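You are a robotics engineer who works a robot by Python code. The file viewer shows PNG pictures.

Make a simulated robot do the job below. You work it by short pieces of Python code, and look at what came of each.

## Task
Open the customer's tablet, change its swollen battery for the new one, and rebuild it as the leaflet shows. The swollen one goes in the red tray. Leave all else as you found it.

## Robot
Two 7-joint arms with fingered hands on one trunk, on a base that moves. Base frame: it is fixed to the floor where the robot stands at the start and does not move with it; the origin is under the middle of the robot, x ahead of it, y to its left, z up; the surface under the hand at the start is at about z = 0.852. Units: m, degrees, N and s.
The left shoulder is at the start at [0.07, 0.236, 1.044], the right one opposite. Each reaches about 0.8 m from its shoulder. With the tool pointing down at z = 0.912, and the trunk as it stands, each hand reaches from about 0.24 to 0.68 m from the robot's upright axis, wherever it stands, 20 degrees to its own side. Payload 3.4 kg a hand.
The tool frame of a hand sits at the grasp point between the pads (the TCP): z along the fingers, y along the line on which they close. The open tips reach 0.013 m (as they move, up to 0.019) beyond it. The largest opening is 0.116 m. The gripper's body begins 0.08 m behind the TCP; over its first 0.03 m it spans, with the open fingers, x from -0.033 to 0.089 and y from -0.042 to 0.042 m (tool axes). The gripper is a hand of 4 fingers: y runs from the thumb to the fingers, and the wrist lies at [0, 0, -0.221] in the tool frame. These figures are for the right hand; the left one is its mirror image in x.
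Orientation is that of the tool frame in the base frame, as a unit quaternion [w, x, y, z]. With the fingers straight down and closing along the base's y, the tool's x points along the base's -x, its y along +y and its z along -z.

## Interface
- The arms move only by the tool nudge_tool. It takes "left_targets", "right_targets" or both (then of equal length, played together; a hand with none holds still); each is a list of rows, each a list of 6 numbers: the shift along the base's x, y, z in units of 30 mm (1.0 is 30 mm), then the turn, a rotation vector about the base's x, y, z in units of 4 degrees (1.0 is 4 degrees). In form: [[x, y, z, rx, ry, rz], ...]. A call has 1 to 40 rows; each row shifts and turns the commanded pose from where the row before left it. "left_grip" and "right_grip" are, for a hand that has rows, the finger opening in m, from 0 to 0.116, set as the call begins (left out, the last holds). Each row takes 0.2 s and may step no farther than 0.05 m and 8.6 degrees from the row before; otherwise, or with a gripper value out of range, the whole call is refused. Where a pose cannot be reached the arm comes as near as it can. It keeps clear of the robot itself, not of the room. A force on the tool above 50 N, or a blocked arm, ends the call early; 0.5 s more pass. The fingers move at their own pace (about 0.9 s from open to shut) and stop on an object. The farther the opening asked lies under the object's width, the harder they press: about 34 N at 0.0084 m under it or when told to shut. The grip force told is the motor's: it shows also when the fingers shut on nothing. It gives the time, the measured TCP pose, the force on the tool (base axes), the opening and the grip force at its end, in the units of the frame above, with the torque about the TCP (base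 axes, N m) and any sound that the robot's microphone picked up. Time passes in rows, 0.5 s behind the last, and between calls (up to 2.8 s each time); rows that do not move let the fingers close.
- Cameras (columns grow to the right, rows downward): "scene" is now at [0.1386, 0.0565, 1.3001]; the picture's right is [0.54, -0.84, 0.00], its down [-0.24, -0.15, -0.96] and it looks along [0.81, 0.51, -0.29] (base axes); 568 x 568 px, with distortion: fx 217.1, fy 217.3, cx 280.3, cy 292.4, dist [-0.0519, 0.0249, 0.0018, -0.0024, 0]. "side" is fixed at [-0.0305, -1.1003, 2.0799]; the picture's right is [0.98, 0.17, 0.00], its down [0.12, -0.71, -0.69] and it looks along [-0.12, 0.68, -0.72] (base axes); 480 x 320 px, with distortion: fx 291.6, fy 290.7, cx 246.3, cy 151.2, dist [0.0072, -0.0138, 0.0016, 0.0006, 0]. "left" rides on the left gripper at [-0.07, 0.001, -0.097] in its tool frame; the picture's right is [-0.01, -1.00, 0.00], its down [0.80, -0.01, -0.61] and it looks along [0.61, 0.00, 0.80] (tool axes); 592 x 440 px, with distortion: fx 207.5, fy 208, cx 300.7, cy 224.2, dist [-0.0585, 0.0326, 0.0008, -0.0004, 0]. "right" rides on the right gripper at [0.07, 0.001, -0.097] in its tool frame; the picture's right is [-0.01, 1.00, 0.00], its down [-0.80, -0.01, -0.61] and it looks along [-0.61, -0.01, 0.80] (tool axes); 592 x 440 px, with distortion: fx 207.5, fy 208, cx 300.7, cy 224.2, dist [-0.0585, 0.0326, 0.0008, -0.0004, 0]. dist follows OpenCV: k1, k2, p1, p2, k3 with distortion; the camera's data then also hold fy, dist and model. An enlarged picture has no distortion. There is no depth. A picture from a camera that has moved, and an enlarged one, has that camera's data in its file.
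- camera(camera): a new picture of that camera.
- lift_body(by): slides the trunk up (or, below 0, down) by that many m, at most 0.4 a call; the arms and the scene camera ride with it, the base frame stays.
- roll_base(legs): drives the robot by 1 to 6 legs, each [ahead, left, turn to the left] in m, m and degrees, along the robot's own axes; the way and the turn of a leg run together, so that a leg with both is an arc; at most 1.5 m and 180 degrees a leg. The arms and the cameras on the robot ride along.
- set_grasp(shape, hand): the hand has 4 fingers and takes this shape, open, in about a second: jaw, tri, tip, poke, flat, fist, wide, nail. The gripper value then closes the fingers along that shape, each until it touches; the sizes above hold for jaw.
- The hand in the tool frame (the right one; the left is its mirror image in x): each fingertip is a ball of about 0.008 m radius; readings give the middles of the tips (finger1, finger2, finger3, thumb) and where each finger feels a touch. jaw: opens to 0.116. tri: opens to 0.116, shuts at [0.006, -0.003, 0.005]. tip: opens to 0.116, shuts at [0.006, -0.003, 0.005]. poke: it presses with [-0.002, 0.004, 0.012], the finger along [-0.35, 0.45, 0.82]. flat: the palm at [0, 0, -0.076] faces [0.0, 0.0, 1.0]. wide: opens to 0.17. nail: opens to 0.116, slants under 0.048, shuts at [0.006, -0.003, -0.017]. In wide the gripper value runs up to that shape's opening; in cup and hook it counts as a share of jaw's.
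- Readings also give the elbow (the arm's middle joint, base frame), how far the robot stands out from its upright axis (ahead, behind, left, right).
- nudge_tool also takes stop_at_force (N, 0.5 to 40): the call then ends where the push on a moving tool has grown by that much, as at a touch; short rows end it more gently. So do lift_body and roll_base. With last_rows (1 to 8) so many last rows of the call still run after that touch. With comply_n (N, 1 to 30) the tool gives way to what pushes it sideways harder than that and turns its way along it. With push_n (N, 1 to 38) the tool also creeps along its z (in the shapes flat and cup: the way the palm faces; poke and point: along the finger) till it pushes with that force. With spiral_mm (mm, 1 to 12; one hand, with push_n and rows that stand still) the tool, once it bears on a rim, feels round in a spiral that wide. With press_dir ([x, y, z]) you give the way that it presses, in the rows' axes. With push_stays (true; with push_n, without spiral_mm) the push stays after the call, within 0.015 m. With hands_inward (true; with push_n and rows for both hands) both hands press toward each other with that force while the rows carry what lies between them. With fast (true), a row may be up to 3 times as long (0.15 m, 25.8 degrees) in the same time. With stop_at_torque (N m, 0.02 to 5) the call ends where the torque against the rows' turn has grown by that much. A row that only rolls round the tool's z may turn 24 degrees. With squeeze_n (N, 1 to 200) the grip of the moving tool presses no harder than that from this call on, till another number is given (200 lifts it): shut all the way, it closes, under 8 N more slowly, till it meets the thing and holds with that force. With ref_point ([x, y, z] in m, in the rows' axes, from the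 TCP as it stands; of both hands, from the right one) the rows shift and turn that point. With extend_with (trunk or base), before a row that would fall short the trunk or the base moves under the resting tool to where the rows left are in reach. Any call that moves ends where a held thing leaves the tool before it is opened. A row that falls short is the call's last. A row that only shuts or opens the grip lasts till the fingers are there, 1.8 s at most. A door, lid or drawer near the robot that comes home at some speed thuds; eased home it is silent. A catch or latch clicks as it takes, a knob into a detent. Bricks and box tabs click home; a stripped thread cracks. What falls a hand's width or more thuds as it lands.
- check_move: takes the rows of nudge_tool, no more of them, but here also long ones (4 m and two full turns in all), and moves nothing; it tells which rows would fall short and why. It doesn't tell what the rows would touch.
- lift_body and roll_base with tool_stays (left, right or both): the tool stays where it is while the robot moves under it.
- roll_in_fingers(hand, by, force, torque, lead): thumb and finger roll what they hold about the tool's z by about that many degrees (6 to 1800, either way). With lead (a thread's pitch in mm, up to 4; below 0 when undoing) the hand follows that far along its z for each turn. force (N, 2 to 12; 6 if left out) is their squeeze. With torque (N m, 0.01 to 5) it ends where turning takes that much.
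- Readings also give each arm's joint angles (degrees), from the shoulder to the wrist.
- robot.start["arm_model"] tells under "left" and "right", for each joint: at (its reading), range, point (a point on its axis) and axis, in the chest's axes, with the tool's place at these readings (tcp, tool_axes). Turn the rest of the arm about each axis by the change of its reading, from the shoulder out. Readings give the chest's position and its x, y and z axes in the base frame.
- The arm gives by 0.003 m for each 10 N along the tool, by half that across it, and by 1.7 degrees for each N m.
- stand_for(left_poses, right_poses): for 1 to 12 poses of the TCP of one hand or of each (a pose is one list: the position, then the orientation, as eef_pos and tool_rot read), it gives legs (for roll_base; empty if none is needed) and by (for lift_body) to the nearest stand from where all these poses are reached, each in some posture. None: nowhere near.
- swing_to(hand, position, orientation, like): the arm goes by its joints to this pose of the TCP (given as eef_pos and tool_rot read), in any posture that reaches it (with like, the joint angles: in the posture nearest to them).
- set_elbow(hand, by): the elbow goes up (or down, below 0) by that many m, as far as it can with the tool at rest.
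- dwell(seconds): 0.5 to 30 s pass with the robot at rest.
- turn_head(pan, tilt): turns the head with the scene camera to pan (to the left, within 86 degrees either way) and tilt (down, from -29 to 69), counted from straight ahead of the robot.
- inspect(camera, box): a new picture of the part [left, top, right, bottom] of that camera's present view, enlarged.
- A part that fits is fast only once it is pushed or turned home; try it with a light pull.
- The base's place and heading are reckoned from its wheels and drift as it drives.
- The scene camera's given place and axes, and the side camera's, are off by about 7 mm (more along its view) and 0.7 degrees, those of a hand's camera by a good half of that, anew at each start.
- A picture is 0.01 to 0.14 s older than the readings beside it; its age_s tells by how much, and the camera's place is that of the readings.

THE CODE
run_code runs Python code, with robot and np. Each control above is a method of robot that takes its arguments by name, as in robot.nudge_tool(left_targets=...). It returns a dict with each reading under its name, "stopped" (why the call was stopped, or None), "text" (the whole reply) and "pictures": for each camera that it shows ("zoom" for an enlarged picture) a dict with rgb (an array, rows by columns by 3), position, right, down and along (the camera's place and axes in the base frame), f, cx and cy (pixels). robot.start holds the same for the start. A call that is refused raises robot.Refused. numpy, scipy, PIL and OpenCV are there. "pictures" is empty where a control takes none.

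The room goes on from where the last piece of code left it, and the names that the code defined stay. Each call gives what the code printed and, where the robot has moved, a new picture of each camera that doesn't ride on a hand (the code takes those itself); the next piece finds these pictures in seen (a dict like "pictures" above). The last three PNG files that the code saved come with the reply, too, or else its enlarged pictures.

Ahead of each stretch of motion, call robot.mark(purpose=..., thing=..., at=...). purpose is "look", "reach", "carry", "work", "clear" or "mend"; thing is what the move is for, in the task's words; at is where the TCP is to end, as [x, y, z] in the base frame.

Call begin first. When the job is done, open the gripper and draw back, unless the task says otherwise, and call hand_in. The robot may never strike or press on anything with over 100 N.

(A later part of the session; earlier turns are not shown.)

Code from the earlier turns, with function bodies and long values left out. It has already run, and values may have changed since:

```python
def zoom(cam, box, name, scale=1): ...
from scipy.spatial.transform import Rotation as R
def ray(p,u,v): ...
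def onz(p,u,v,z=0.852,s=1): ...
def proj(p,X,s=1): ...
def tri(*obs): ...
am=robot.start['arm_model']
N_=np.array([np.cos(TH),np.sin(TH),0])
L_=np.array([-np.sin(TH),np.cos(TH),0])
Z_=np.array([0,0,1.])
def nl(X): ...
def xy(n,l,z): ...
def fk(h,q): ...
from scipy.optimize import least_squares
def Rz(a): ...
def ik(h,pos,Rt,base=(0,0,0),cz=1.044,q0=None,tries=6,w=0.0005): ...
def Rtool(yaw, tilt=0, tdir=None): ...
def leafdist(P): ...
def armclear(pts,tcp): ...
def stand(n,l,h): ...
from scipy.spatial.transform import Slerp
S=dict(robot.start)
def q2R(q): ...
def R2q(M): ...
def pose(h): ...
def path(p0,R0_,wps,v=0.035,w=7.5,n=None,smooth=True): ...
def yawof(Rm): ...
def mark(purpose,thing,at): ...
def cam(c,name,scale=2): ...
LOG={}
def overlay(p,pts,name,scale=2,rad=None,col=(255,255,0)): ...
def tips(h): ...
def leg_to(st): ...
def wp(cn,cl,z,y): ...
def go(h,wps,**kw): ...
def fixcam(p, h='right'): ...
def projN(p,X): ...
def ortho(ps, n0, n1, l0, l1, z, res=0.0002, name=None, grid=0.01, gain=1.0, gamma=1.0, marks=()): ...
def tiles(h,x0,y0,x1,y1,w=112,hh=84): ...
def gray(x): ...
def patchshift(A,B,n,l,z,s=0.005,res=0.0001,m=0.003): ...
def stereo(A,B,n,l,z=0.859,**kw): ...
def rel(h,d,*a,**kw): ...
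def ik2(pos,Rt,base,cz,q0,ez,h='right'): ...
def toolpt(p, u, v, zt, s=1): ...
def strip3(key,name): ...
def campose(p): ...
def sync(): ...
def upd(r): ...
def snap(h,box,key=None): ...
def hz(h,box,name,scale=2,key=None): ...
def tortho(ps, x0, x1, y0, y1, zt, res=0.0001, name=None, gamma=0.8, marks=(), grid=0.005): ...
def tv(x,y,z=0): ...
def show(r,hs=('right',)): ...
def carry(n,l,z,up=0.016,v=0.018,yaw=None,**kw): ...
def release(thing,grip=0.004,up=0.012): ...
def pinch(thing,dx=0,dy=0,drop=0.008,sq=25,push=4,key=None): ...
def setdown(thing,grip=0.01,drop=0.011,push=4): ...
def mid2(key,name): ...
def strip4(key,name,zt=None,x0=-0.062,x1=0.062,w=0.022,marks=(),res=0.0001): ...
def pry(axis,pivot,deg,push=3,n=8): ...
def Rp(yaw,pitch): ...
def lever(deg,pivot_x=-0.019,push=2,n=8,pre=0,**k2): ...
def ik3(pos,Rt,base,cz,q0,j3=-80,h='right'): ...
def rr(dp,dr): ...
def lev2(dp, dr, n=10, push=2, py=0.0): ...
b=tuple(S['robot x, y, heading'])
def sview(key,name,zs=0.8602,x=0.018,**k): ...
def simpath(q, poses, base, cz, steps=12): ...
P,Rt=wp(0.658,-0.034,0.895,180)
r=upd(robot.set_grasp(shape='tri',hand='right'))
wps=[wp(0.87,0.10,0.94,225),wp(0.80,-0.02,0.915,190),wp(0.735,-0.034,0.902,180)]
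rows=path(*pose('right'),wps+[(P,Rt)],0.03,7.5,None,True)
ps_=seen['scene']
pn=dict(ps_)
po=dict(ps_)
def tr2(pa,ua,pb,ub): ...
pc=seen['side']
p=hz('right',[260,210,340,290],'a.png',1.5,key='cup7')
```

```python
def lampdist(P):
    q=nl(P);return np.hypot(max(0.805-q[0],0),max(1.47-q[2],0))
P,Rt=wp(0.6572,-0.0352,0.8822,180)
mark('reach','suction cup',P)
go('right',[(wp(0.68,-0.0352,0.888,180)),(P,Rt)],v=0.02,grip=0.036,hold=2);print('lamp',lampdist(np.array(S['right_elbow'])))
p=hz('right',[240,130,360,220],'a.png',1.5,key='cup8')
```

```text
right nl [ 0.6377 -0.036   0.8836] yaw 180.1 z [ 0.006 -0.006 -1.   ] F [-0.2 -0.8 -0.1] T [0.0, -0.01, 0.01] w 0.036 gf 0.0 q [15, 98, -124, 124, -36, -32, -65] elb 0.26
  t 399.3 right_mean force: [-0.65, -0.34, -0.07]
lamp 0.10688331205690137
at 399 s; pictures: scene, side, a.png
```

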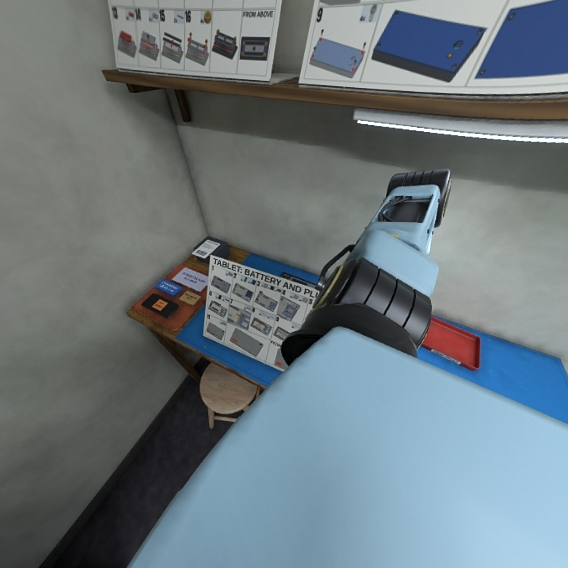

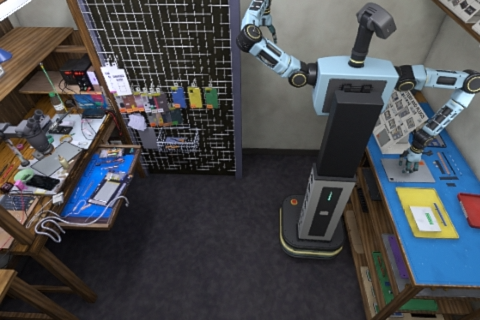

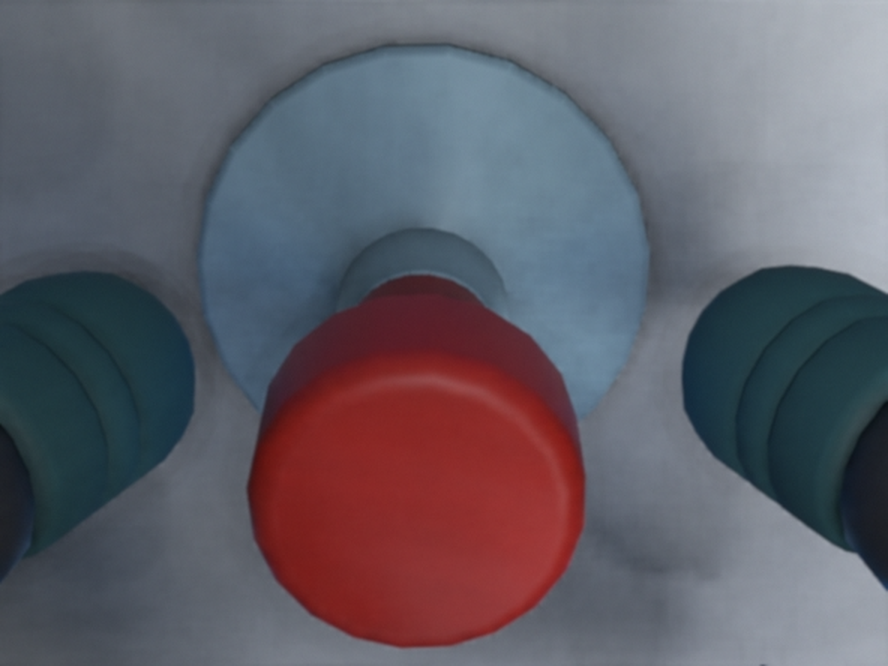

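```python
def cupc(key=None,zt=None):
    # centre and size of the cup's rim in the tool frame
    p=snap('right',[240,130,360,220]);
    if key: LOG[key]=p
    return p
p=LOG['cup8'];zt=pose('right')[0][2]-0.8612
print(toolpt(p,200,270,zt,1.5),toolpt(p,650,270,zt,1.5),toolpt(p,425,44,zt,1.5))
r=rel('right',tv(0,-0.0007,-0.001),2,hold=3,grip=0.0,squeeze_n=25);print(S['right_fingertips'])
hz('right',[240,130,360,220],'a.png',1.5,key='cup9')
def tiltcup(deg,push=9,n=8,zs=0.8612):
    # roll about the cup's rim on the side that goes down; deg>0 lifts the tool's +y side
    P,Rm=pose('right');ar=np.cross(Rm[:,1],Z_);ar/=np.linalg.norm(ar)
    rows=[[0]*6]*3+[[0,0,0]+[float(a) for a in ar*deg/n/4]]*n+[[0]*6]*2
    piv=Rm@np.array([0.0195,-0.018*np.sign(deg),P[2]-zs])
    r=upd(robot.nudge_tool(right_targets=rows,ref_point=[float(a) for a in piv],push_n=push,press_dir=[0,0,-1]));show(r);print(S['right_fingertips'],nl(np.array(S['right_wrist_torque'])));return r
mark('work','suction cup',pose('right')[0]+tv(0,0.004,0.003))
tiltcup(-12)
hz('right',[240,130,360,220],'b.png',1.5,key='cup10')
p=zoom('side',[385,145,435,185],'c.png',1.5)
```

```text
[ 0.0205 -0.0195  0.0224] [0.0202 0.018  0.0224] [ 0.0382 -0.0005  0.0224]
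right nl [ 0.6372 -0.0351  0.8814] yaw 180.0 z [ 0.004 -0.005 -1.   ] F [-0.6  0.2  0.7] T [-0.01, 0.0, 0.03] w 0.005 gf 25.0 q [15, 97, -124, 124, -36, -32, -65] elb 0.26
  t 402.0 right_mean force: [-0.19, -0.23, -0.1] | right_touch: [[0.0177, 0.006, 0.004], -, -, [0.0194, -0.0053, 0.0027]]
[[0.0185, 0.0106, 0.0035], [-0.0197, 0.0043, 0.0048], [-0.0196, -0.0051, 0.0041], [0.0175, -0.0103, 0.0028]]
right nl [ 0.6366 -0.0388  0.8808] yaw 179.9 z [ 0.009  0.204 -0.979] F [0.3 1.9 9. ] T [-0.07, -0.18, 0.05] w 0.0062 gf 25.3 q [12, 91, -131, 118, -62, -47, -41] elb 0.23
  t 404.9 right_mean force: [0.15, 2.13, 7.82] | right_touch: [[0.0181, 0.0051, 0.0037], -, -, [0.019, -0.008, 0.0025]]
[[0.0193, 0.0096, 0.0027], [-0.0197, 0.0043, 0.0048], [-0.0188, -0.0063, 0.0047], [0.0176, -0.0127, 0.0033]] [-0.0987 -0.166   0.05  ]
at 405 s; pictures: scene, side, a.png, b.png, c.png
```

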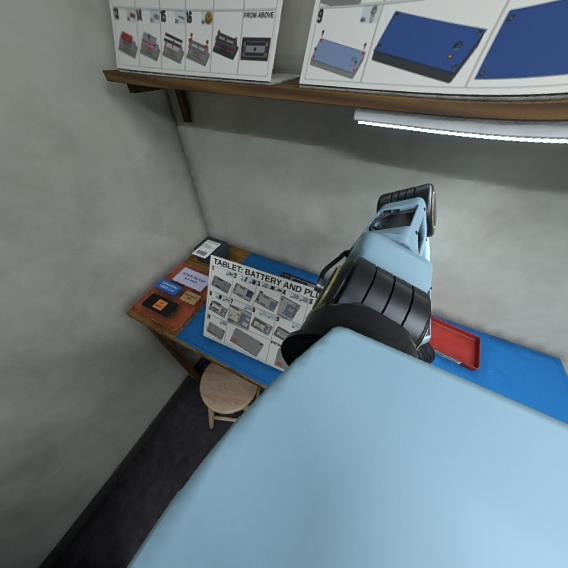

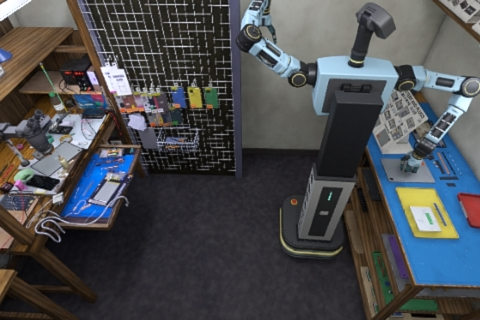

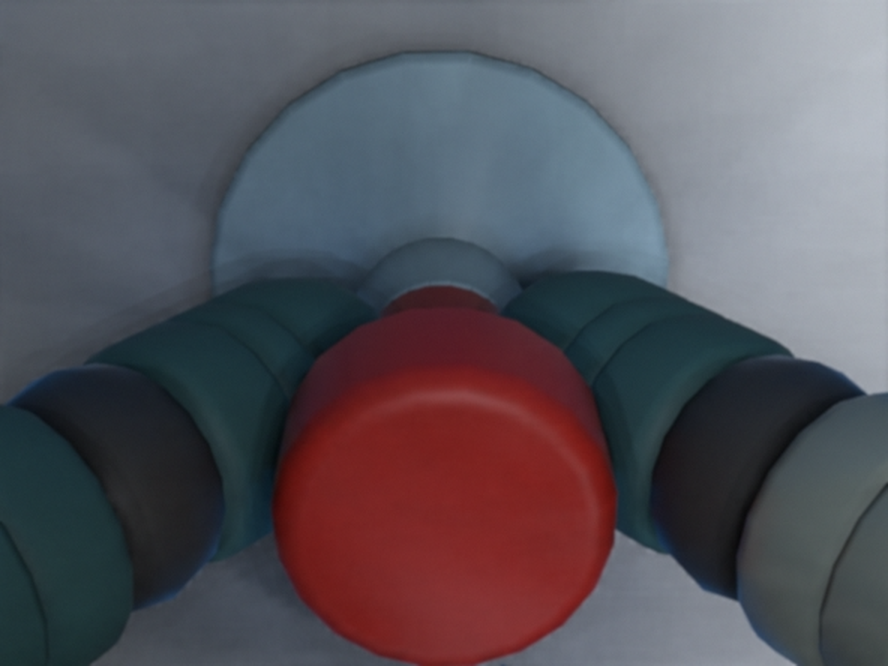

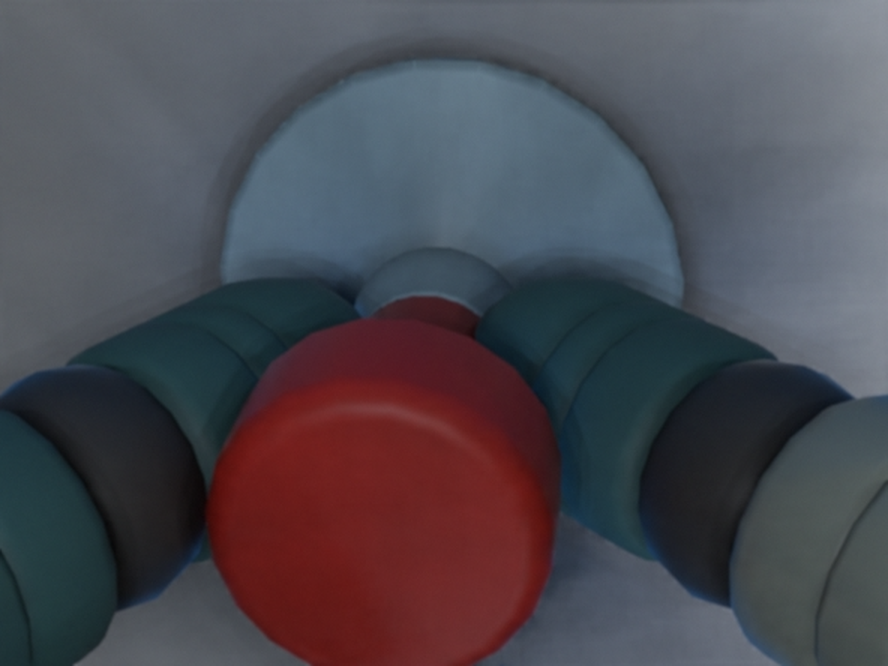

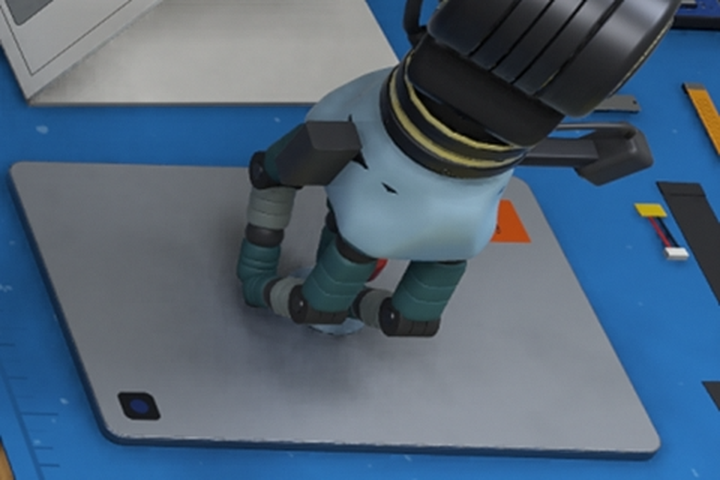

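```python
P,Rt=wp(0.662,-0.038,0.895,180)
mark('carry','suction cup',P)
P0,Rm=pose('right')
go('right',[(P0+0.008*Z_,Rm),(P,Rtool(180,5,90))],v=0.004,w=3,hold=3);print(S['right_fingertips'])
hz('right',[240,130,360,220],'b.png',1.5,key='cup11')
p=zoom('side',[385,145,435,185],'c.png',1.5)
```

```text
right nl [ 0.6435 -0.0397  0.894 ] yaw 180.4 z [-0.006  0.087 -0.996] F [-0.1 -1.2 -1.6] T [0.0, 0.02, -0.01] w 0.0061 gf 24.6 q [6, 97, -120, 123, -54, -36, -49] elb 0.27
  t 406.5 right_mean force: [-0.09, 0.04, -1.16] | right_touch: [[0.019, 0.0057, 0.0034], -, -, [0.0191, -0.0067, 0.0031]]
[[0.0192, 0.0093, 0.003], [-0.0197, 0.0043, 0.0048], [-0.0188, -0.0063, 0.0047], [0.0177, -0.0109, 0.0021]]
at 407 s; pictures: scene, side, b.png, c.png
```

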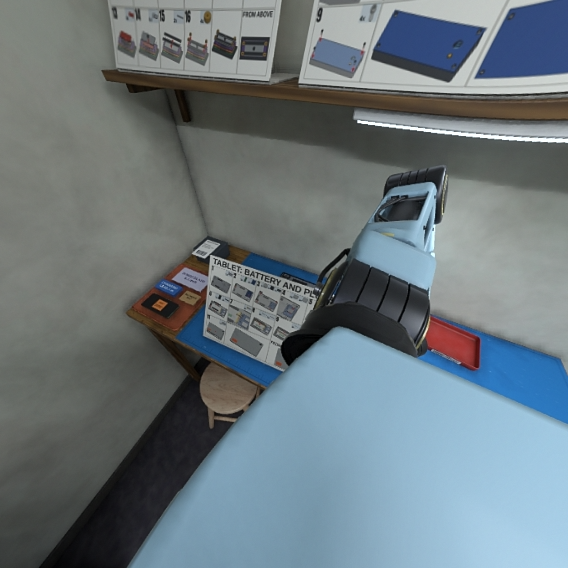

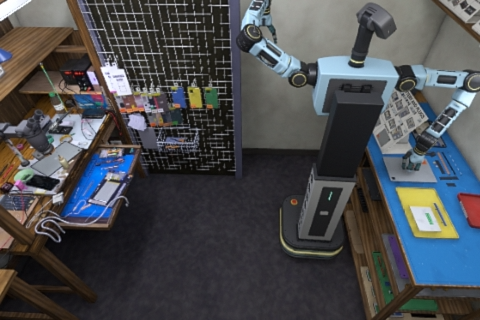

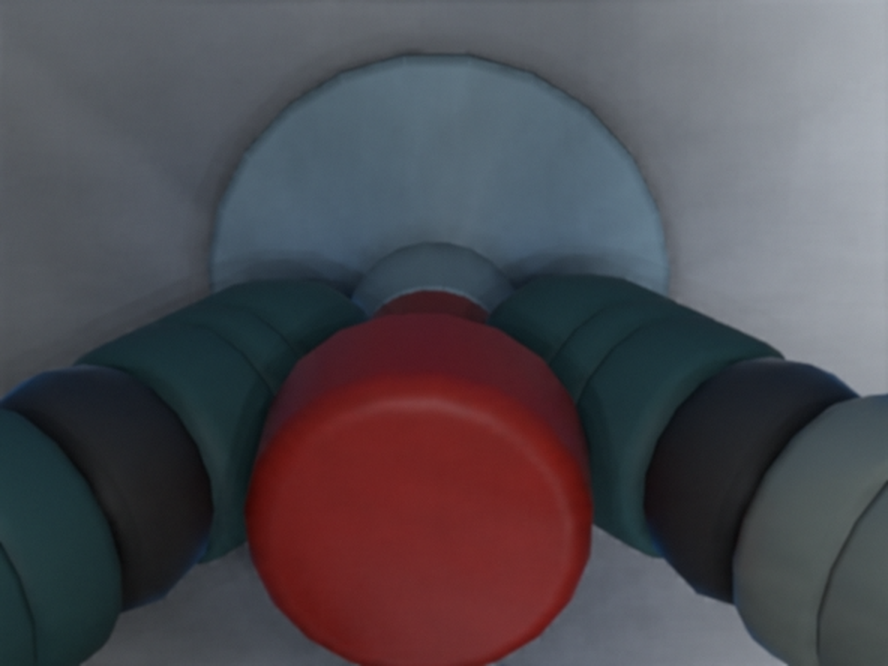

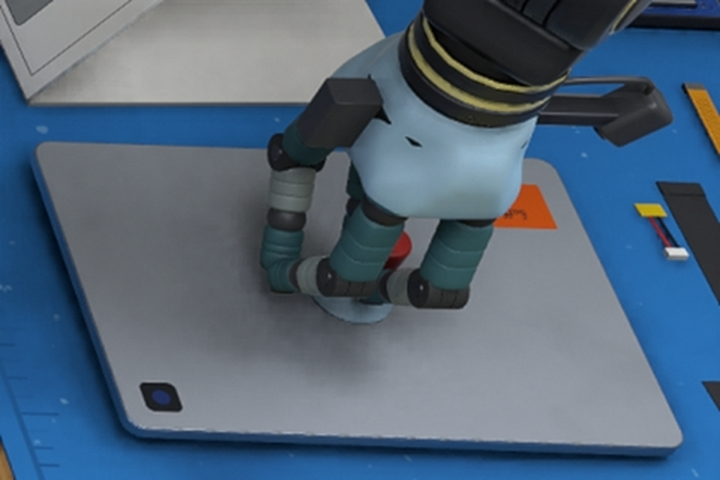

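```python
P,Rt=wp(0.657,-0.036,0.8835,180)
mark('mend','suction cup',P)
go('right',[(P,Rtool(180,3,90))],v=0.004,w=3,hold=1)
mark('work','suction cup',pose('right')[0]+tv(0,0.008,0.002))
tiltcup(-23,push=6,n=12)
hz('right',[240,130,360,220],'b.png',1.5,key='cup12')
p=zoom('side',[385,145,435,185],'c.png',1.5)
```

```text
right nl [ 0.6366 -0.0355  0.8808] yaw 179.9 z [-0.004  0.055 -0.998] F [-0.1 -0.8 -0.1] T [-0.04, -0.01, -0.02] w 0.0061 gf 24.8 q [6, 95, -119, 122, -47, -35, -54] elb 0.26
  t 407.8 right_touch: [[0.0177, 0.0058, 0.0028], -, -, [0.0186, -0.0067, 0.0027]]
right nl [ 0.6363 -0.0453  0.883 ] yaw 179.7 z [ 0.006  0.44  -0.898] F [1.  0.7 5.3] T [-0.05, -0.09, 0.05] w 0.0064 gf 25.1 q [-3, 80, -126, 107, -74, -69, -28] elb 0.19
  t 411.5 right_mean force: [0.47, 1.43, 6.88] | right_touch: [[0.0187, 0.005, 0.003], -, -, [0.0192, -0.0082, 0.0019]]
[[0.0185, 0.0098, 0.0022], [-0.0197, 0.0043, 0.0048], [-0.0188, -0.0063, 0.0047], [0.0173, -0.0116, 0.0038]] [-0.0642 -0.0805  0.05  ]
at 412 s; pictures: scene, side, b.png, c.png
```

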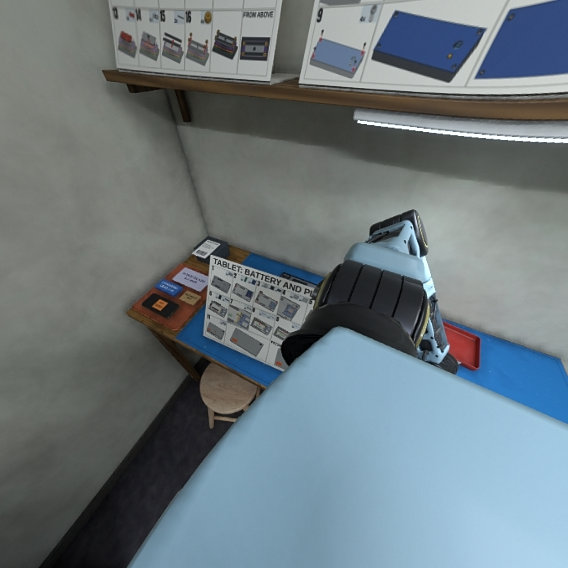

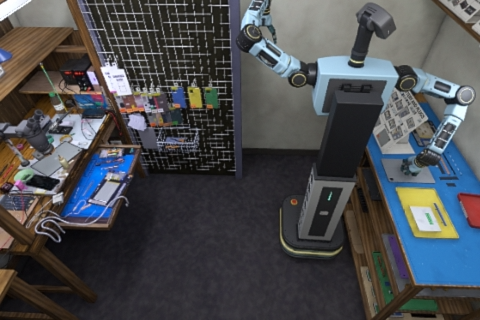

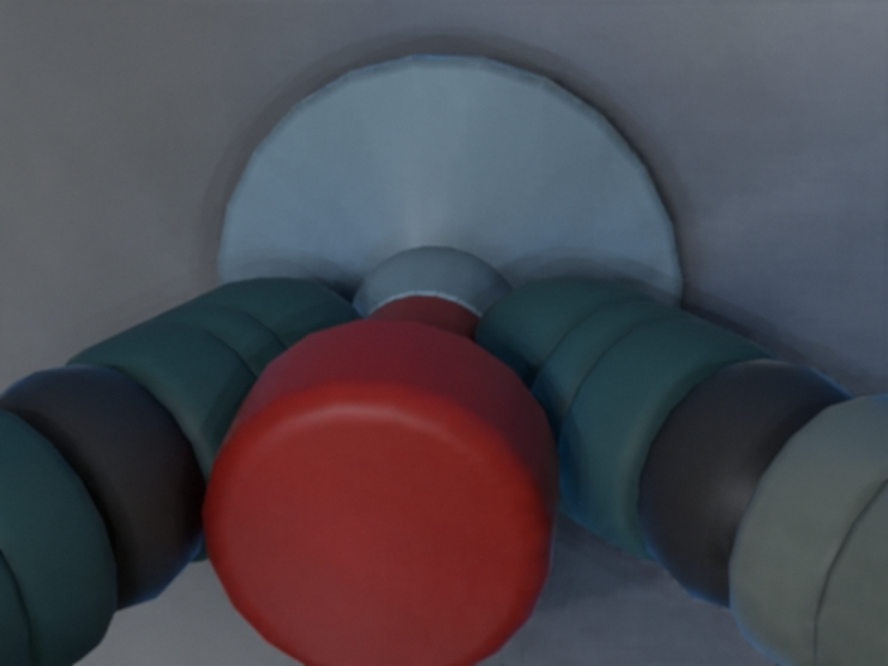

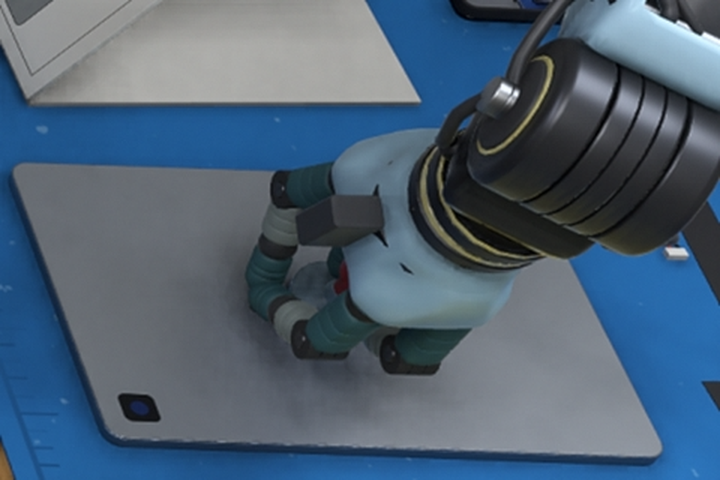

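```python
mark('carry','suction cup',pose('right')[0]+0.008*Z_)
r=rel('right',[0,0,0.009],4,hold=4);print(S['right_fingertips'])
hz('right',[240,130,360,220],'b.png',1.5,key='cup13')
p=zoom('side',[385,145,435,185],'c.png',1.5)
```

```text
right nl [ 0.6359 -0.0463  0.89  ] yaw 179.5 z [ 0.001  0.443 -0.897] F [ 0.7  0.8 -0.3] T [-0.01, 0.01, -0.03] w 0.0058 gf 24.9 q [-3, 81, -126, 108, -75, -70, -28] elb 0.19
  t 413.2 right_mean force: [-0.25, 0.04, 0.09] | right_touch: [[0.019, 0.0063, 0.0045], -, -, [0.0193, -0.0054, 0.0027]]
[[0.0187, 0.0095, 0.0037], [-0.0197, 0.0043, 0.0048], [-0.0188, -0.0063, 0.0047], [0.0183, -0.0112, 0.0034]]
at 413 s; pictures: scene, side, b.png, c.png
```

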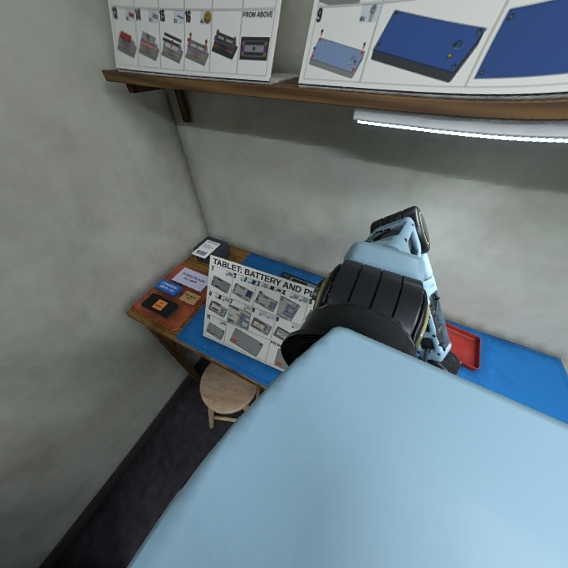

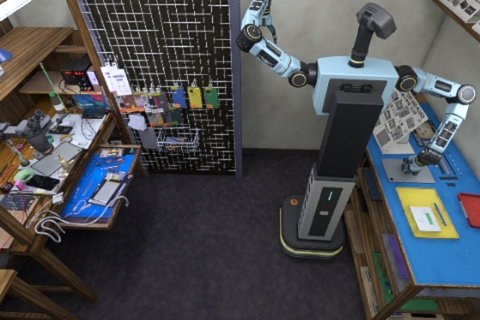

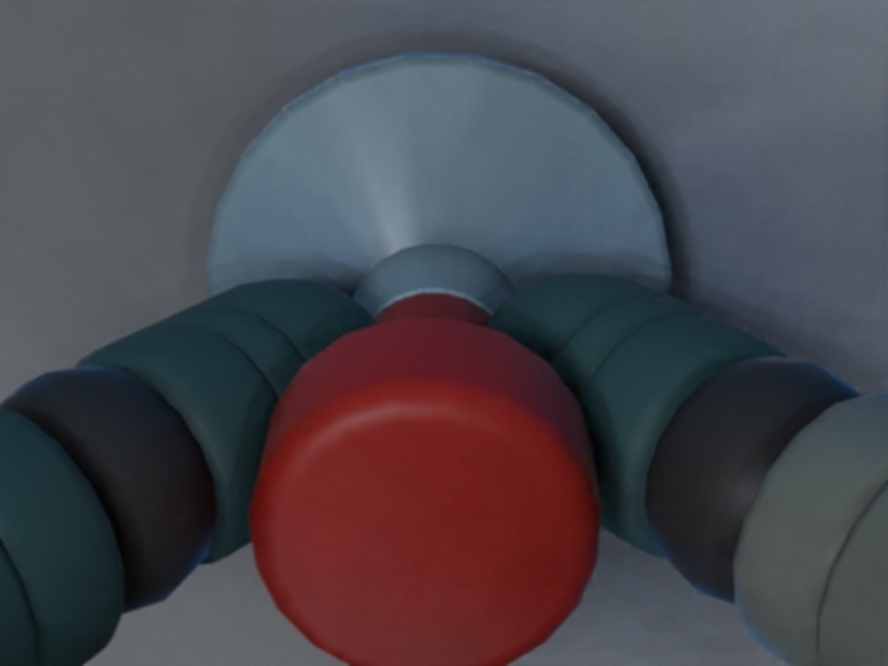

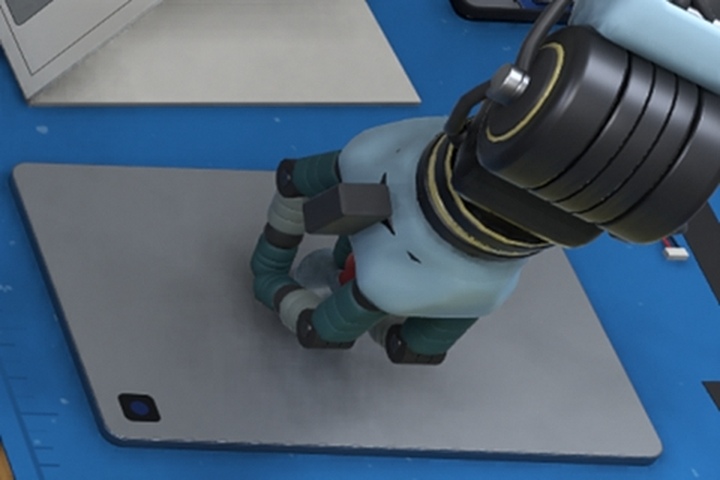

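```python
_ac=armclear
def simpath(q,poses,base,cz,steps=8):
    B=Rz(base[2]);rg=np.array(am['right']['range']);lo=rg[:,0]+1;hi=rg[:,1]-1
    p0,R0_,_=fk('right',q);p0=B@p0+[base[0],base[1],cz];R0_=B@R0_;q=np.array(q,float)
    for P1,R1 in poses:
        sl=Slerp([0,1],R.from_matrix([R0_,R1]));worst=0;clr=9;lam=9
        for s in np.linspace(0,1,steps+1)[1:]:
            P=p0+(P1-p0)*s;Rm=sl(s).as_matrix();pl=B.T@(P-[base[0],base[1],cz]);Rl=B.T@Rm;ref=q.copy()
            def f(x):
                p,Rr,_=fk('right',x);return np.r_[(p-pl)*10,R.from_matrix(Rr@Rl.T).as_rotvec()*2,(x-ref)*2e-4]
            s_=least_squares(f,np.clip(q,lo+.01,hi-.01),bounds=(lo,hi),max_nfev=30);q=s_.x;worst=max(worst,np.linalg.norm(s_.fun[:6]))
            pts=(B@fk('right',q)[2].T).T+[base[0],base[1],cz];clr=min(clr,armclear(pts,P));lam=min(lam,lampdist(pts[3]))
        print('  ',nl(P1).round(3),'yaw %.0f'%yawof(R1),'err %.3f'%worst,q.round(0),'clr %.3f lamp %.3f'%(clr,lam),'elbow',nl(pts[3]).round(2));p0,R0_=P1,R1
    return q
cz=S['chest position'][2]
q=simpath(S['right_joint angles'],[(wp(0.72,-0.04,0.895,180)[0],Rtool(180,15,90)),wp(0.82,-0.01,0.895,180),wp(0.87,0.12,0.897,180),wp(0.8784,0.3025,0.882,178.3),wp(0.88,0.29,0.93,178.3)],b,cz)
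for st in [(0.225,-0.33,82),(0.19,-0.25,70),(0.175,-0.13,50)]:
  for cz_ in (1.366,1.30):
    print(st,cz_)
    simpath(q,[wp(0.905,-0.297,0.93,172.5),wp(0.905,-0.297,0.88,172.5),(wp(0.905,-0.305,0.885,172.5)[0],Rtool(172.5,26,82)),wp(0.78,-0.32,0.93,90),wp(0.625,-0.335,0.93,0),wp(0.625,-0.335,0.89,0)],stand(*st),cz_,6)
```

```text
[ 0.7   -0.041  0.895] yaw 180 err 0.000 [   2.   97. -121.  111.  -79.  -45.  -23.] clr 0.145 lamp 0.108 elbow [0.76 0.04 1.37]
   [ 0.801 -0.011  0.895] yaw 180 err 0.000 [  -4.  106.  -99.  101. -109.  -13.   15.] clr 0.127 lamp 0.078 elbow [0.75 0.06 1.41]
   [0.85  0.119 0.897] yaw 180 err 0.000 [ -53.  114.  -45.   91. -141.  -16.   67.] clr 0.115 lamp 0.077 elbow [0.75 0.14 1.4 ]
   [0.859 0.302 0.882] yaw 178 err 0.382 [ -65.  123.  -21.   83. -163.  -17.  104.] clr 0.123 lamp 0.095 elbow [0.72 0.2  1.4 ]
   [0.86 0.29 0.93] yaw 178 err 0.339 [ -65.  130.  -27.   80. -163.  -26.  110.] clr 0.125 lamp 0.108 elbow [0.71 0.22 1.41]
(0.225, -0.33, 82) 1.366
   [ 0.886 -0.295  0.93 ] yaw 172 err 0.000 [ -41.  112.  -56.   84. -160.  -24.   83.] clr 0.283 lamp 0.085 elbow [ 0.74 -0.27  1.42]
   [ 0.886 -0.295  0.88 ] yaw 172 err 0.000 [ -62.  105.  -34.   75. -163.  -23.   86.] clr 0.403 lamp 0.088 elbow [ 0.74 -0.28  1.37]
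   [ 0.886 -0.303  0.885] yaw 173 err 0.000 [ -39.   94.  -62.   72. -114.  -42.   33.] clr 0.418 lamp 0.115 elbow [ 0.74 -0.33  1.35]
   [ 0.779 -0.3    0.93 ] yaw 90 err 0.000 [-46. 123. -56. 111. -98. -16. 108.] clr 0.388 lamp 0.079 elbow [ 0.73 -0.23  1.44]
   [ 0.644 -0.334  0.93 ] yaw 0 err 0.000 [-45. 118. -58. 134. -34. -28. 127.] clr 0.391 lamp 0.083 elbow [ 0.73 -0.25  1.43]
   [ 0.644 -0.334  0.89 ] yaw 0 err 0.000 [-52. 109. -48. 127. -26. -28. 118.] clr 0.409 lamp 0.084 elbow [ 0.74 -0.27  1.39]
(0.225, -0.33, 82) 1.3
   [ 0.886 -0.295  0.93 ] yaw 172 err 0.000 [ -28.  123.  -69.   92. -159.  -28.   82.] clr 0.275 lamp 0.105 elbow [ 0.72 -0.26  1.41]
   [ 0.886 -0.295  0.88 ] yaw 172 err 0.000 [ -35.  114.  -61.   86. -162.  -25.   85.] clr 0.399 lamp 0.107 elbow [ 0.74 -0.27  1.37]
   [ 0.886 -0.303  0.885] yaw 173 err 0.000 [   2.  107. -100.   84. -123.  -40.   36.] clr 0.416 lamp 0.123 elbow [ 0.74 -0.34  1.35]
   [ 0.779 -0.3    0.93 ] yaw 90 err 0.000 [ -35.  134.  -68.  119. -112.  -20.  122.] clr 0.384 lamp 0.101 elbow [ 0.7  -0.22  1.43]
   [ 0.644 -0.334  0.93 ] yaw 0 err 0.053 [-30. 131. -74. 143. -51. -23. 141.] clr 0.389 lamp 0.108 elbow [ 0.7  -0.24  1.43]
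   [ 0.644 -0.334  0.89 ] yaw 0 err 0.021 [-40. 123. -64. 138. -39. -28. 132.] clr 0.396 lamp 0.108 elbow [ 0.72 -0.24  1.39]
(0.19, -0.25, 70) 1.366
   [ 0.886 -0.295  0.93 ] yaw 172 err 0.000 [ -60.  116.  -37.   73. -163.  -31.   83.] clr 0.320 lamp 0.117 elbow [ 0.71 -0.26  1.4 ]
   [ 0.886 -0.295  0.88 ] yaw 172 err 0.209 [ -65.  109.  -28.   73. -163.  -23.   79.] clr 0.401 lamp 0.124 elbow [ 0.71 -0.28  1.38]
   [ 0.886 -0.303  0.885] yaw 173 err 0.133 [ -61.   84.  -15.   57. -163.  -39.   59.] clr 0.419 lamp 0.139 elbow [ 0.69 -0.38  1.32]
   [ 0.779 -0.3    0.93 ] yaw 90 err 0.000 [ -62.  131.  -46.  103. -106.  -24.  117.] clr 0.376 lamp 0.111 elbow [ 0.7  -0.2   1.43]
   [ 0.644 -0.334  0.93 ] yaw 0 err 0.000 [-53. 125. -52. 128. -50. -25. 139.] clr 0.381 lamp 0.110 elbow [ 0.7  -0.23  1.43]
   [ 0.644 -0.334  0.89 ] yaw 0 err 0.000 [-63. 118. -40. 121. -43. -24. 132.] clr 0.403 lamp 0.111 elbow [ 0.71 -0.25  1.4 ]
(0.19, -0.25, 70) 1.3
   [ 0.886 -0.295  0.93 ] yaw 172 err 0.000 [ -42.  124.  -53.   82. -163.  -34.   83.] clr 0.308 lamp 0.136 elbow [ 0.7  -0.26  1.39]
   [ 0.886 -0.295  0.88 ] yaw 172 err 0.000 [ -54.  118.  -42.   76. -163.  -31.   83.] clr 0.388 lamp 0.138 elbow [ 0.71 -0.26  1.35]
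   [ 0.886 -0.303  0.885] yaw 173 err 0.000 [ -25.  103.  -68.   71. -135.  -44.   46.] clr 0.406 lamp 0.156 elbow [ 0.7  -0.34  1.33]
   [ 0.779 -0.3    0.93 ] yaw 90 err 0.000 [ -49.  140.  -59.  111. -115.  -27.  124.] clr 0.370 lamp 0.131 elbow [ 0.67 -0.19  1.42]
   [ 0.644 -0.334  0.93 ] yaw 0 err 0.000 [-39. 137. -67. 138. -67. -24. 153.] clr 0.375 lamp 0.137 elbow [ 0.67 -0.22  1.43]
   [ 0.644 -0.334  0.89 ] yaw 0 err 0.000 [-48. 130. -58. 132. -56. -25. 144.] clr 0.393 lamp 0.134 elbow [ 0.69 -0.23  1.39]
(0.175, -0.13, 50) 1.366
   [ 0.886 -0.295  0.93 ] yaw 172 err 0.290 [ -65.  127.  -26.   72. -163.  -29.   76.] clr 0.391 lamp 0.146 elbow [ 0.67 -0.26  1.41]
   [ 0.886 -0.295  0.88 ] yaw 172 err 0.585 [ -65.  120.  -21.   76. -163.  -19.   69.] clr 0.409 lamp 0.149 elbow [ 0.67 -0.29  1.39]
   [ 0.886 -0.303  0.885] yaw 173 err 0.529 [ -65.  100.   -9.   66. -163.  -31.   55.] clr 0.423 lamp 0.162 elbow [ 0.64 -0.37  1.36]
   [ 0.779 -0.3    0.93 ] yaw 90 err 0.245 [ -64.  136.  -34.   93. -137.  -22.  137.] clr 0.384 lamp 0.143 elbow [ 0.67 -0.23  1.43]
   [ 0.644 -0.334  0.93 ] yaw 0 err 0.001 [  -3.  114.  -73.  120. -114.   14.  171.] clr 0.388 lamp 0.143 elbow [ 0.61 -0.39  1.45]
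   [ 0.644 -0.334  0.89 ] yaw 0 err 0.000 [   9.  104.  -84.  113. -118.   18.  171.] clr 0.421 lamp 0.199 elbow [ 0.61 -0.41  1.4 ]
(0.175, -0.13, 50) 1.3
   [ 0.886 -0.295  0.93 ] yaw 172 err 0.000 [ -63.  133.  -33.   68. -163.  -42.   81.] clr 0.373 lamp 0.176 elbow [ 0.67 -0.24  1.36]
   [ 0.886 -0.295  0.88 ] yaw 172 err 0.203 [ -65.  128.  -27.   71. -163.  -32.   77.] clr 0.382 lamp 0.179 elbow [ 0.67 -0.26  1.34]
   [ 0.886 -0.303  0.885] yaw 173 err 0.145 [ -65.  105.  -12.   57. -163.  -46.   61.] clr 0.399 lamp 0.189 elbow [ 0.65 -0.35  1.3 ]
   [ 0.779 -0.3    0.93 ] yaw 90 err 0.000 [ -55.  146.  -46.  101. -132.  -29.  134.] clr 0.372 lamp 0.164 elbow [ 0.65 -0.2   1.41]
   [ 0.644 -0.334  0.93 ] yaw 0 err 0.000 [-40. 141. -57. 129. -91. -16. 167.] clr 0.377 lamp 0.166 elbow [ 0.63 -0.25  1.44]
   [ 0.644 -0.334  0.89 ] yaw 0 err 0.000 [-47. 135. -50. 123. -75. -15. 153.] clr 0.410 lamp 0.165 elbow [ 0.65 -0.26  1.41]
at 413 s; pictures: none, as the robot has not moved
```

```python
W=[wp(0.665,-0.045,0.896,180),wp(0.735,-0.05,0.896,180),wp(0.82,-0.04,0.896,180),wp(0.872,0.10,0.897,179),wp(0.8784,0.27,0.898,178.3),wp(0.8784,0.3025,0.893,178.3)]
q=simpath(S['right_joint angles'],W,b,cz)
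print(robot.check_move(right_targets=path(*pose('right'),W,0.03,5,None,True))['text'])
```

```text
[ 0.646 -0.046  0.896] yaw 180 err 0.000 [   3.  100. -114.  125.  -43.  -32.  -58.] clr 0.133 lamp 0.097 elbow [0.76 0.05 1.39]
   [ 0.716 -0.051  0.896] yaw 180 err 0.000 [   7.  105. -117.  115.  -63.  -21.  -38.] clr 0.129 lamp 0.082 elbow [0.75 0.04 1.41]
   [ 0.8   -0.041  0.896] yaw 180 err 0.000 [   3.  105. -110.  100. -108.  -16.   12.] clr 0.132 lamp 0.079 elbow [0.75 0.05 1.41]
   [0.852 0.099 0.897] yaw 179 err 0.000 [ -45.  110.  -52.   91. -147.  -15.   69.] clr 0.123 lamp 0.078 elbow [0.75 0.12 1.4 ]
   [0.859 0.27  0.898] yaw 178 err 0.173 [ -65.  124.  -25.   82. -163.  -20.  104.] clr 0.131 lamp 0.088 elbow [0.72 0.2  1.4 ]
   [0.859 0.302 0.893] yaw 178 err 0.312 [ -65.  125.  -22.   82. -163.  -19.  106.] clr 0.127 lamp 0.107 elbow [0.72 0.21 1.4 ]
right hand would fall short: row 22, 23, 24, 25 (row 22: joint 1, 5 at its end (1 is at the shoulder); short by 0.01 m and 0.0 degrees; another posture of the arm reaches the last pose; with extend_with the robot looks for a place from which the rows are in reach)
right fingertips at the last pose, as now bent (base frame): [[0.819, 0.433, 0.889], [0.78, 0.433, 0.888], [0.779, 0.443, 0.889], [0.815, 0.453, 0.89]]
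at 413 s; pictures: scene, side
```

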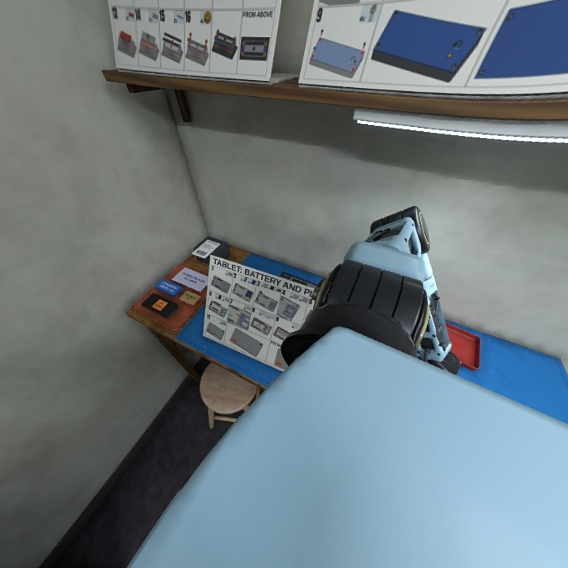

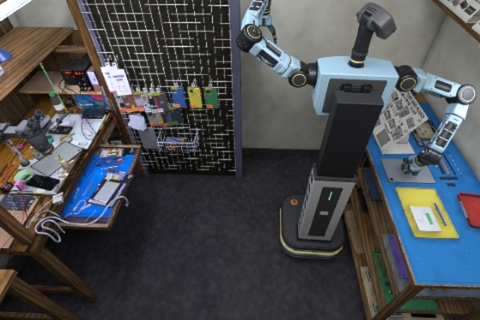

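```python
def fkw(q,base=None,cz_=None):
    base=base or tuple(S['robot x, y, heading']);cz_=cz_ or S['chest position'][2];B=Rz(base[2]);p,Rm,pts=fk('right',q);o=np.array([base[0],base[1],cz_])
    return B@p+o,B@Rm,(B@pts.T).T+o
qn=np.array(S['right_joint angles'])
er,q2,pts=ik3(*wp(0.86,0.06,0.90,179),b,cz,[45,112,-115,95,-55,20,-48],-120);print(q2.round(0),er)
W=[]
for s in np.linspace(0,1,9)[1:]:
    p_,R_,pts=fkw(qn+(q2-qn)*s);print(nl(p_).round(3),nl(R_[:,2]).round(2),'yaw %.0f'%yawof(R_),'clr %.3f lamp %.3f'%(armclear(pts,p_),lampdist(pts[3])),(qn+(q2-qn)*s).round(0))
    p_=p_.copy();p_[2]=max(p_[2],0.897);W.append((p_,R_))
W+=[wp(0.875,0.18,0.90,178.3),wp(0.8784,0.28,0.898,178.3),wp(0.8784,0.3025,0.893,178.3)]
q=simpath(qn,W,b,cz,3)
print(robot.check_move(right_targets=path(*pose('right'),W,0.025,4,None,True))['text'])
```

```text
[  44.  110. -120.   95.  -60.   18.  -43.] 5.555611003056051e-15
[ 0.668 -0.031  0.869] [ 0.01  0.38 -0.92] yaw 184 clr 0.144 lamp 0.161 [   3.   85. -126.  107.  -74.  -59.  -31.]
[ 0.7   -0.013  0.855] [ 0.04  0.32 -0.95] yaw 187 clr 0.130 lamp 0.146 [   9.   89. -125.  105.  -72.  -48.  -32.]
[0.733 0.003 0.848] [ 0.06  0.25 -0.97] yaw 188 clr 0.116 lamp 0.131 [  15.   92. -124.  104.  -70.  -37.  -34.]
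[0.763 0.019 0.849] [ 0.08  0.19 -0.98] yaw 188 clr 0.104 lamp 0.117 [  21.   96. -123.  102.  -68.  -26.  -36.]
[0.791 0.032 0.855] [ 0.09  0.13 -0.99] yaw 186 clr 0.097 lamp 0.106 [  27.  100. -123.  100.  -66.  -15.  -38.]
[0.813 0.043 0.866] [ 0.08  0.07 -0.99] yaw 184 clr 0.100 lamp 0.096 [  32.  103. -122.   99.  -64.   -4.  -40.]
[0.83  0.052 0.881] [ 0.05  0.03 -1.  ] yaw 182 clr 0.111 lamp 0.090 [  38.  107. -121.   97.  -62.    7.  -41.]
[0.84  0.059 0.9  ] [-0.  0. -1.] yaw 179 clr 0.129 lamp 0.088 [  44.  110. -120.   95.  -60.   18.  -43.]
   [ 0.668 -0.031  0.897] yaw 184 err 0.000 [   0.   91. -124.  113.  -77.  -59.  -32.] clr 0.138 lamp 0.133 elbow [0.76 0.04 1.35]
   [ 0.7   -0.013  0.897] yaw 187 err 0.000 [   3.   98. -120.  114.  -76.  -47.  -33.] clr 0.139 lamp 0.105 elbow [0.76 0.04 1.38]
   [0.733 0.003 0.897] yaw 188 err 0.000 [   5.  103. -115.  113.  -74.  -36.  -34.] clr 0.131 lamp 0.088 elbow [0.76 0.04 1.4 ]
   [0.763 0.019 0.897] yaw 188 err 0.000 [   6.  106. -110.  111.  -71.  -26.  -34.] clr 0.112 lamp 0.078 elbow [0.75 0.04 1.41]
   [0.791 0.032 0.897] yaw 186 err 0.000 [   7.  107. -105.  108.  -71.  -16.  -32.] clr 0.101 lamp 0.074 elbow [0.75 0.04 1.42]
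   [0.813 0.043 0.897] yaw 184 err 0.000 [  12.  108. -104.  104.  -80.   -6.  -21.] clr 0.101 lamp 0.074 elbow [0.75 0.04 1.42]
   [0.83  0.052 0.897] yaw 182 err 0.001 [ -16.  107.  -80.  100. -115.   -9.   25.] clr 0.105 lamp 0.074 elbow [0.75 0.08 1.41]
   [0.84  0.059 0.9  ] yaw 179 err 0.000 [ -38.  109.  -63.   95. -130.  -16.   49.] clr 0.117 lamp 0.077 elbow [0.75 0.11 1.41]
   [0.855 0.18  0.9  ] yaw 178 err 0.000 [ -65.  122.  -34.   87. -142.  -20.   80.] clr 0.128 lamp 0.085 elbow [0.73 0.19 1.4 ]
   [0.859 0.28  0.898] yaw 178 err 0.205 [ -65.  125.  -24.   82. -163.  -20.  105.] clr 0.130 lamp 0.105 elbow [0.72 0.2  1.4 ]
   [0.859 0.302 0.893] yaw 178 err 0.312 [ -65.  125.  -22.   82. -163.  -19.  106.] clr 0.127 lamp 0.108 elbow [0.72 0.21 1.4 ]
every row is in reach
right fingertips at the last pose, as now bent (base frame): [[0.819, 0.433, 0.889], [0.78, 0.433, 0.888], [0.779, 0.443, 0.889], [0.815, 0.453, 0.89]]
at 413 s; pictures: scene, side
```

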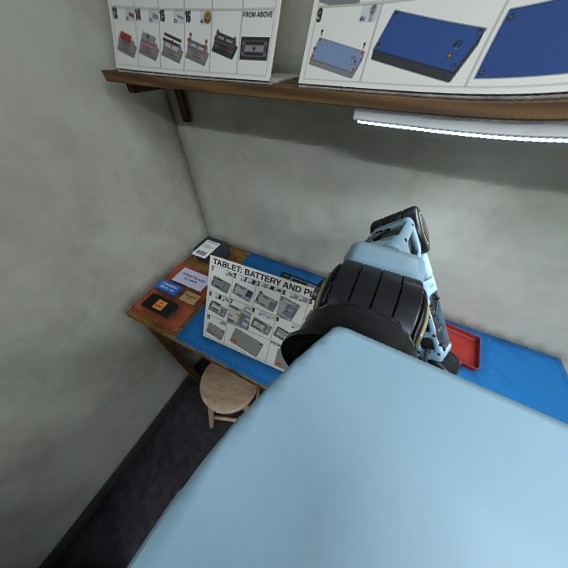

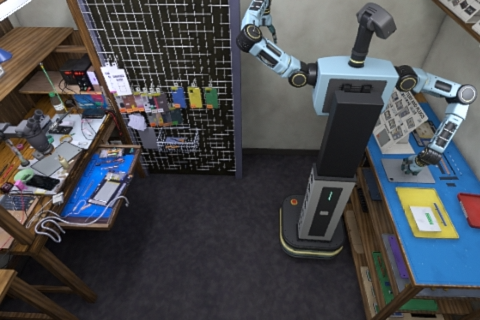

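```python
def Rzdir(zn,zl,yaw):
    z=zn*N_+zl*L_-np.sqrt(1-zn*zn-zl*zl)*Z_;a=np.cross(-Z_,z);ang=np.arcsin(np.linalg.norm(a))
    return (R.from_rotvec(a/max(np.linalg.norm(a),1e-9)*ang).as_matrix())@Rtool(yaw)
import io,contextlib
def mk(d):
    return [(xy(0.70,-0.02,0.896),Rzdir(0.04,0.30,180)),(xy(0.765,0.005,0.896),Rzdir(0.04+d,0.14,180)),(xy(0.80,0.025,0.896),Rzdir(0.08+d,0.0,180)),(xy(0.82,0.06,0.897),Rzdir(0.08+d,-0.06,180)),(xy(0.85,0.14,0.898),Rzdir(0.03,-0.03,179)),wp(0.8784,0.28,0.898,178.3),wp(0.8784,0.3025,0.893,178.3)]
for d in (-0.04,-0.02,0,0.02,0.04):
    f_=io.StringIO()
    with contextlib.redirect_stdout(f_): q=simpath(qn,mk(d),b,cz,3)
    t=f_.getvalue().split('\n')
    print(d,q.round(0),t[3][45:],robot.check_move(right_targets=path(*pose('right'),mk(d),0.025,4,None,True))['text'][:60].replace('\n',' '))
```

```text
-0.04 [ -65.  125.  -22.   82. -163.  -19.  106.] 9.  111.  -59.  102. -115.   -7.   34.] clr 0.096 lamp 0.073 elbow [0.75 0.12 1.41] right hand would fall short: row 19, 20, 21, 22 (row 19: joi
-0.02 [ 14.  81. -54.  69. -84.  50. -18.] . 108. -79. 102. -67.   3. -22.] clr 0.093 lamp 0.073 elbow [0.75 0.08 1.42] every row is in reach right fingertips at the last pose, as 
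0 [ -1.  79. -34.  69. -89.  54. -18.] . 109. -69. 103. -49.  -1. -37.] clr 0.088 lamp 0.073 elbow [0.75 0.09 1.42] every row is in reach right fingertips at the last pose, as 
0.02 [-65. 107.   0.  76. -51.  30. -26.] . 110. -66. 104. -38.  -3. -47.] clr 0.084 lamp 0.073 elbow [0.75 0.1  1.42] every row is in reach right fingertips at the last pose, as 
0.04 [-65. 107.   0.  76. -51.  30. -26.] . 110. -65. 105. -29.  -5. -55.] clr 0.080 lamp 0.073 elbow [0.75 0.1  1.42] every row is in reach right fingertips at the last pose, as
at 413 s; pictures: scene, side
```

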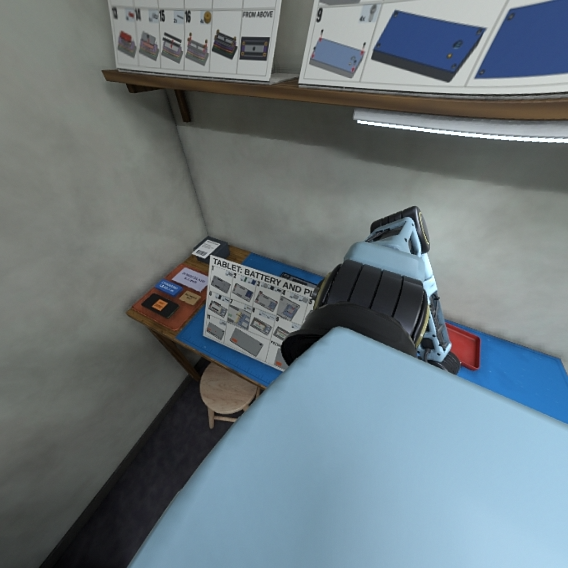

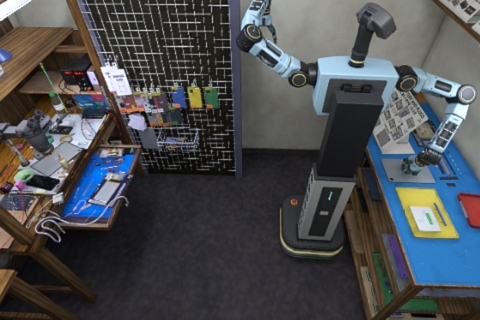

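```python
W=mk(-0.01)
mark('reach','swollen battery',W[-1][0]-0.01*Z_)
go('right',W,v=0.025,w=4,hold=1);print(S['right_fingertips'],nl(np.array(S['right_elbow'])))
cam('right','b.png',2)
ps=tiles('right',130,0,470,260,w=150,hh=112);LOG['B2']=ps
ortho(ps,0.80,0.97,0.21,0.40,0.8596,0.0002,'a.png',gamma=0.7,marks=[(0.8784,0.3025)]);0
```

```text
right nl [0.861  0.3026 0.893 ] yaw 178.6 z [-0.001 -0.003 -1.   ] F [-0.2  0.2 -0.2] T [0.01, -0.02, -0.02] w 0.0059 gf 25.0 q [1, 79, -37, 70, -87, 52, -18] elb 0.18
  t 419.0 right_touch: [[0.0194, 0.0056, 0.003], -, -, [0.0183, -0.0053, 0.0031]]
[[0.0187, 0.0095, 0.0037], [-0.0197, 0.0043, 0.0048], [-0.0188, -0.0063, 0.0047], [0.0183, -0.0112, 0.0034]] [0.7499 0.0846 1.2984]
at 419 s; pictures: scene, side, b.png, a.png
```

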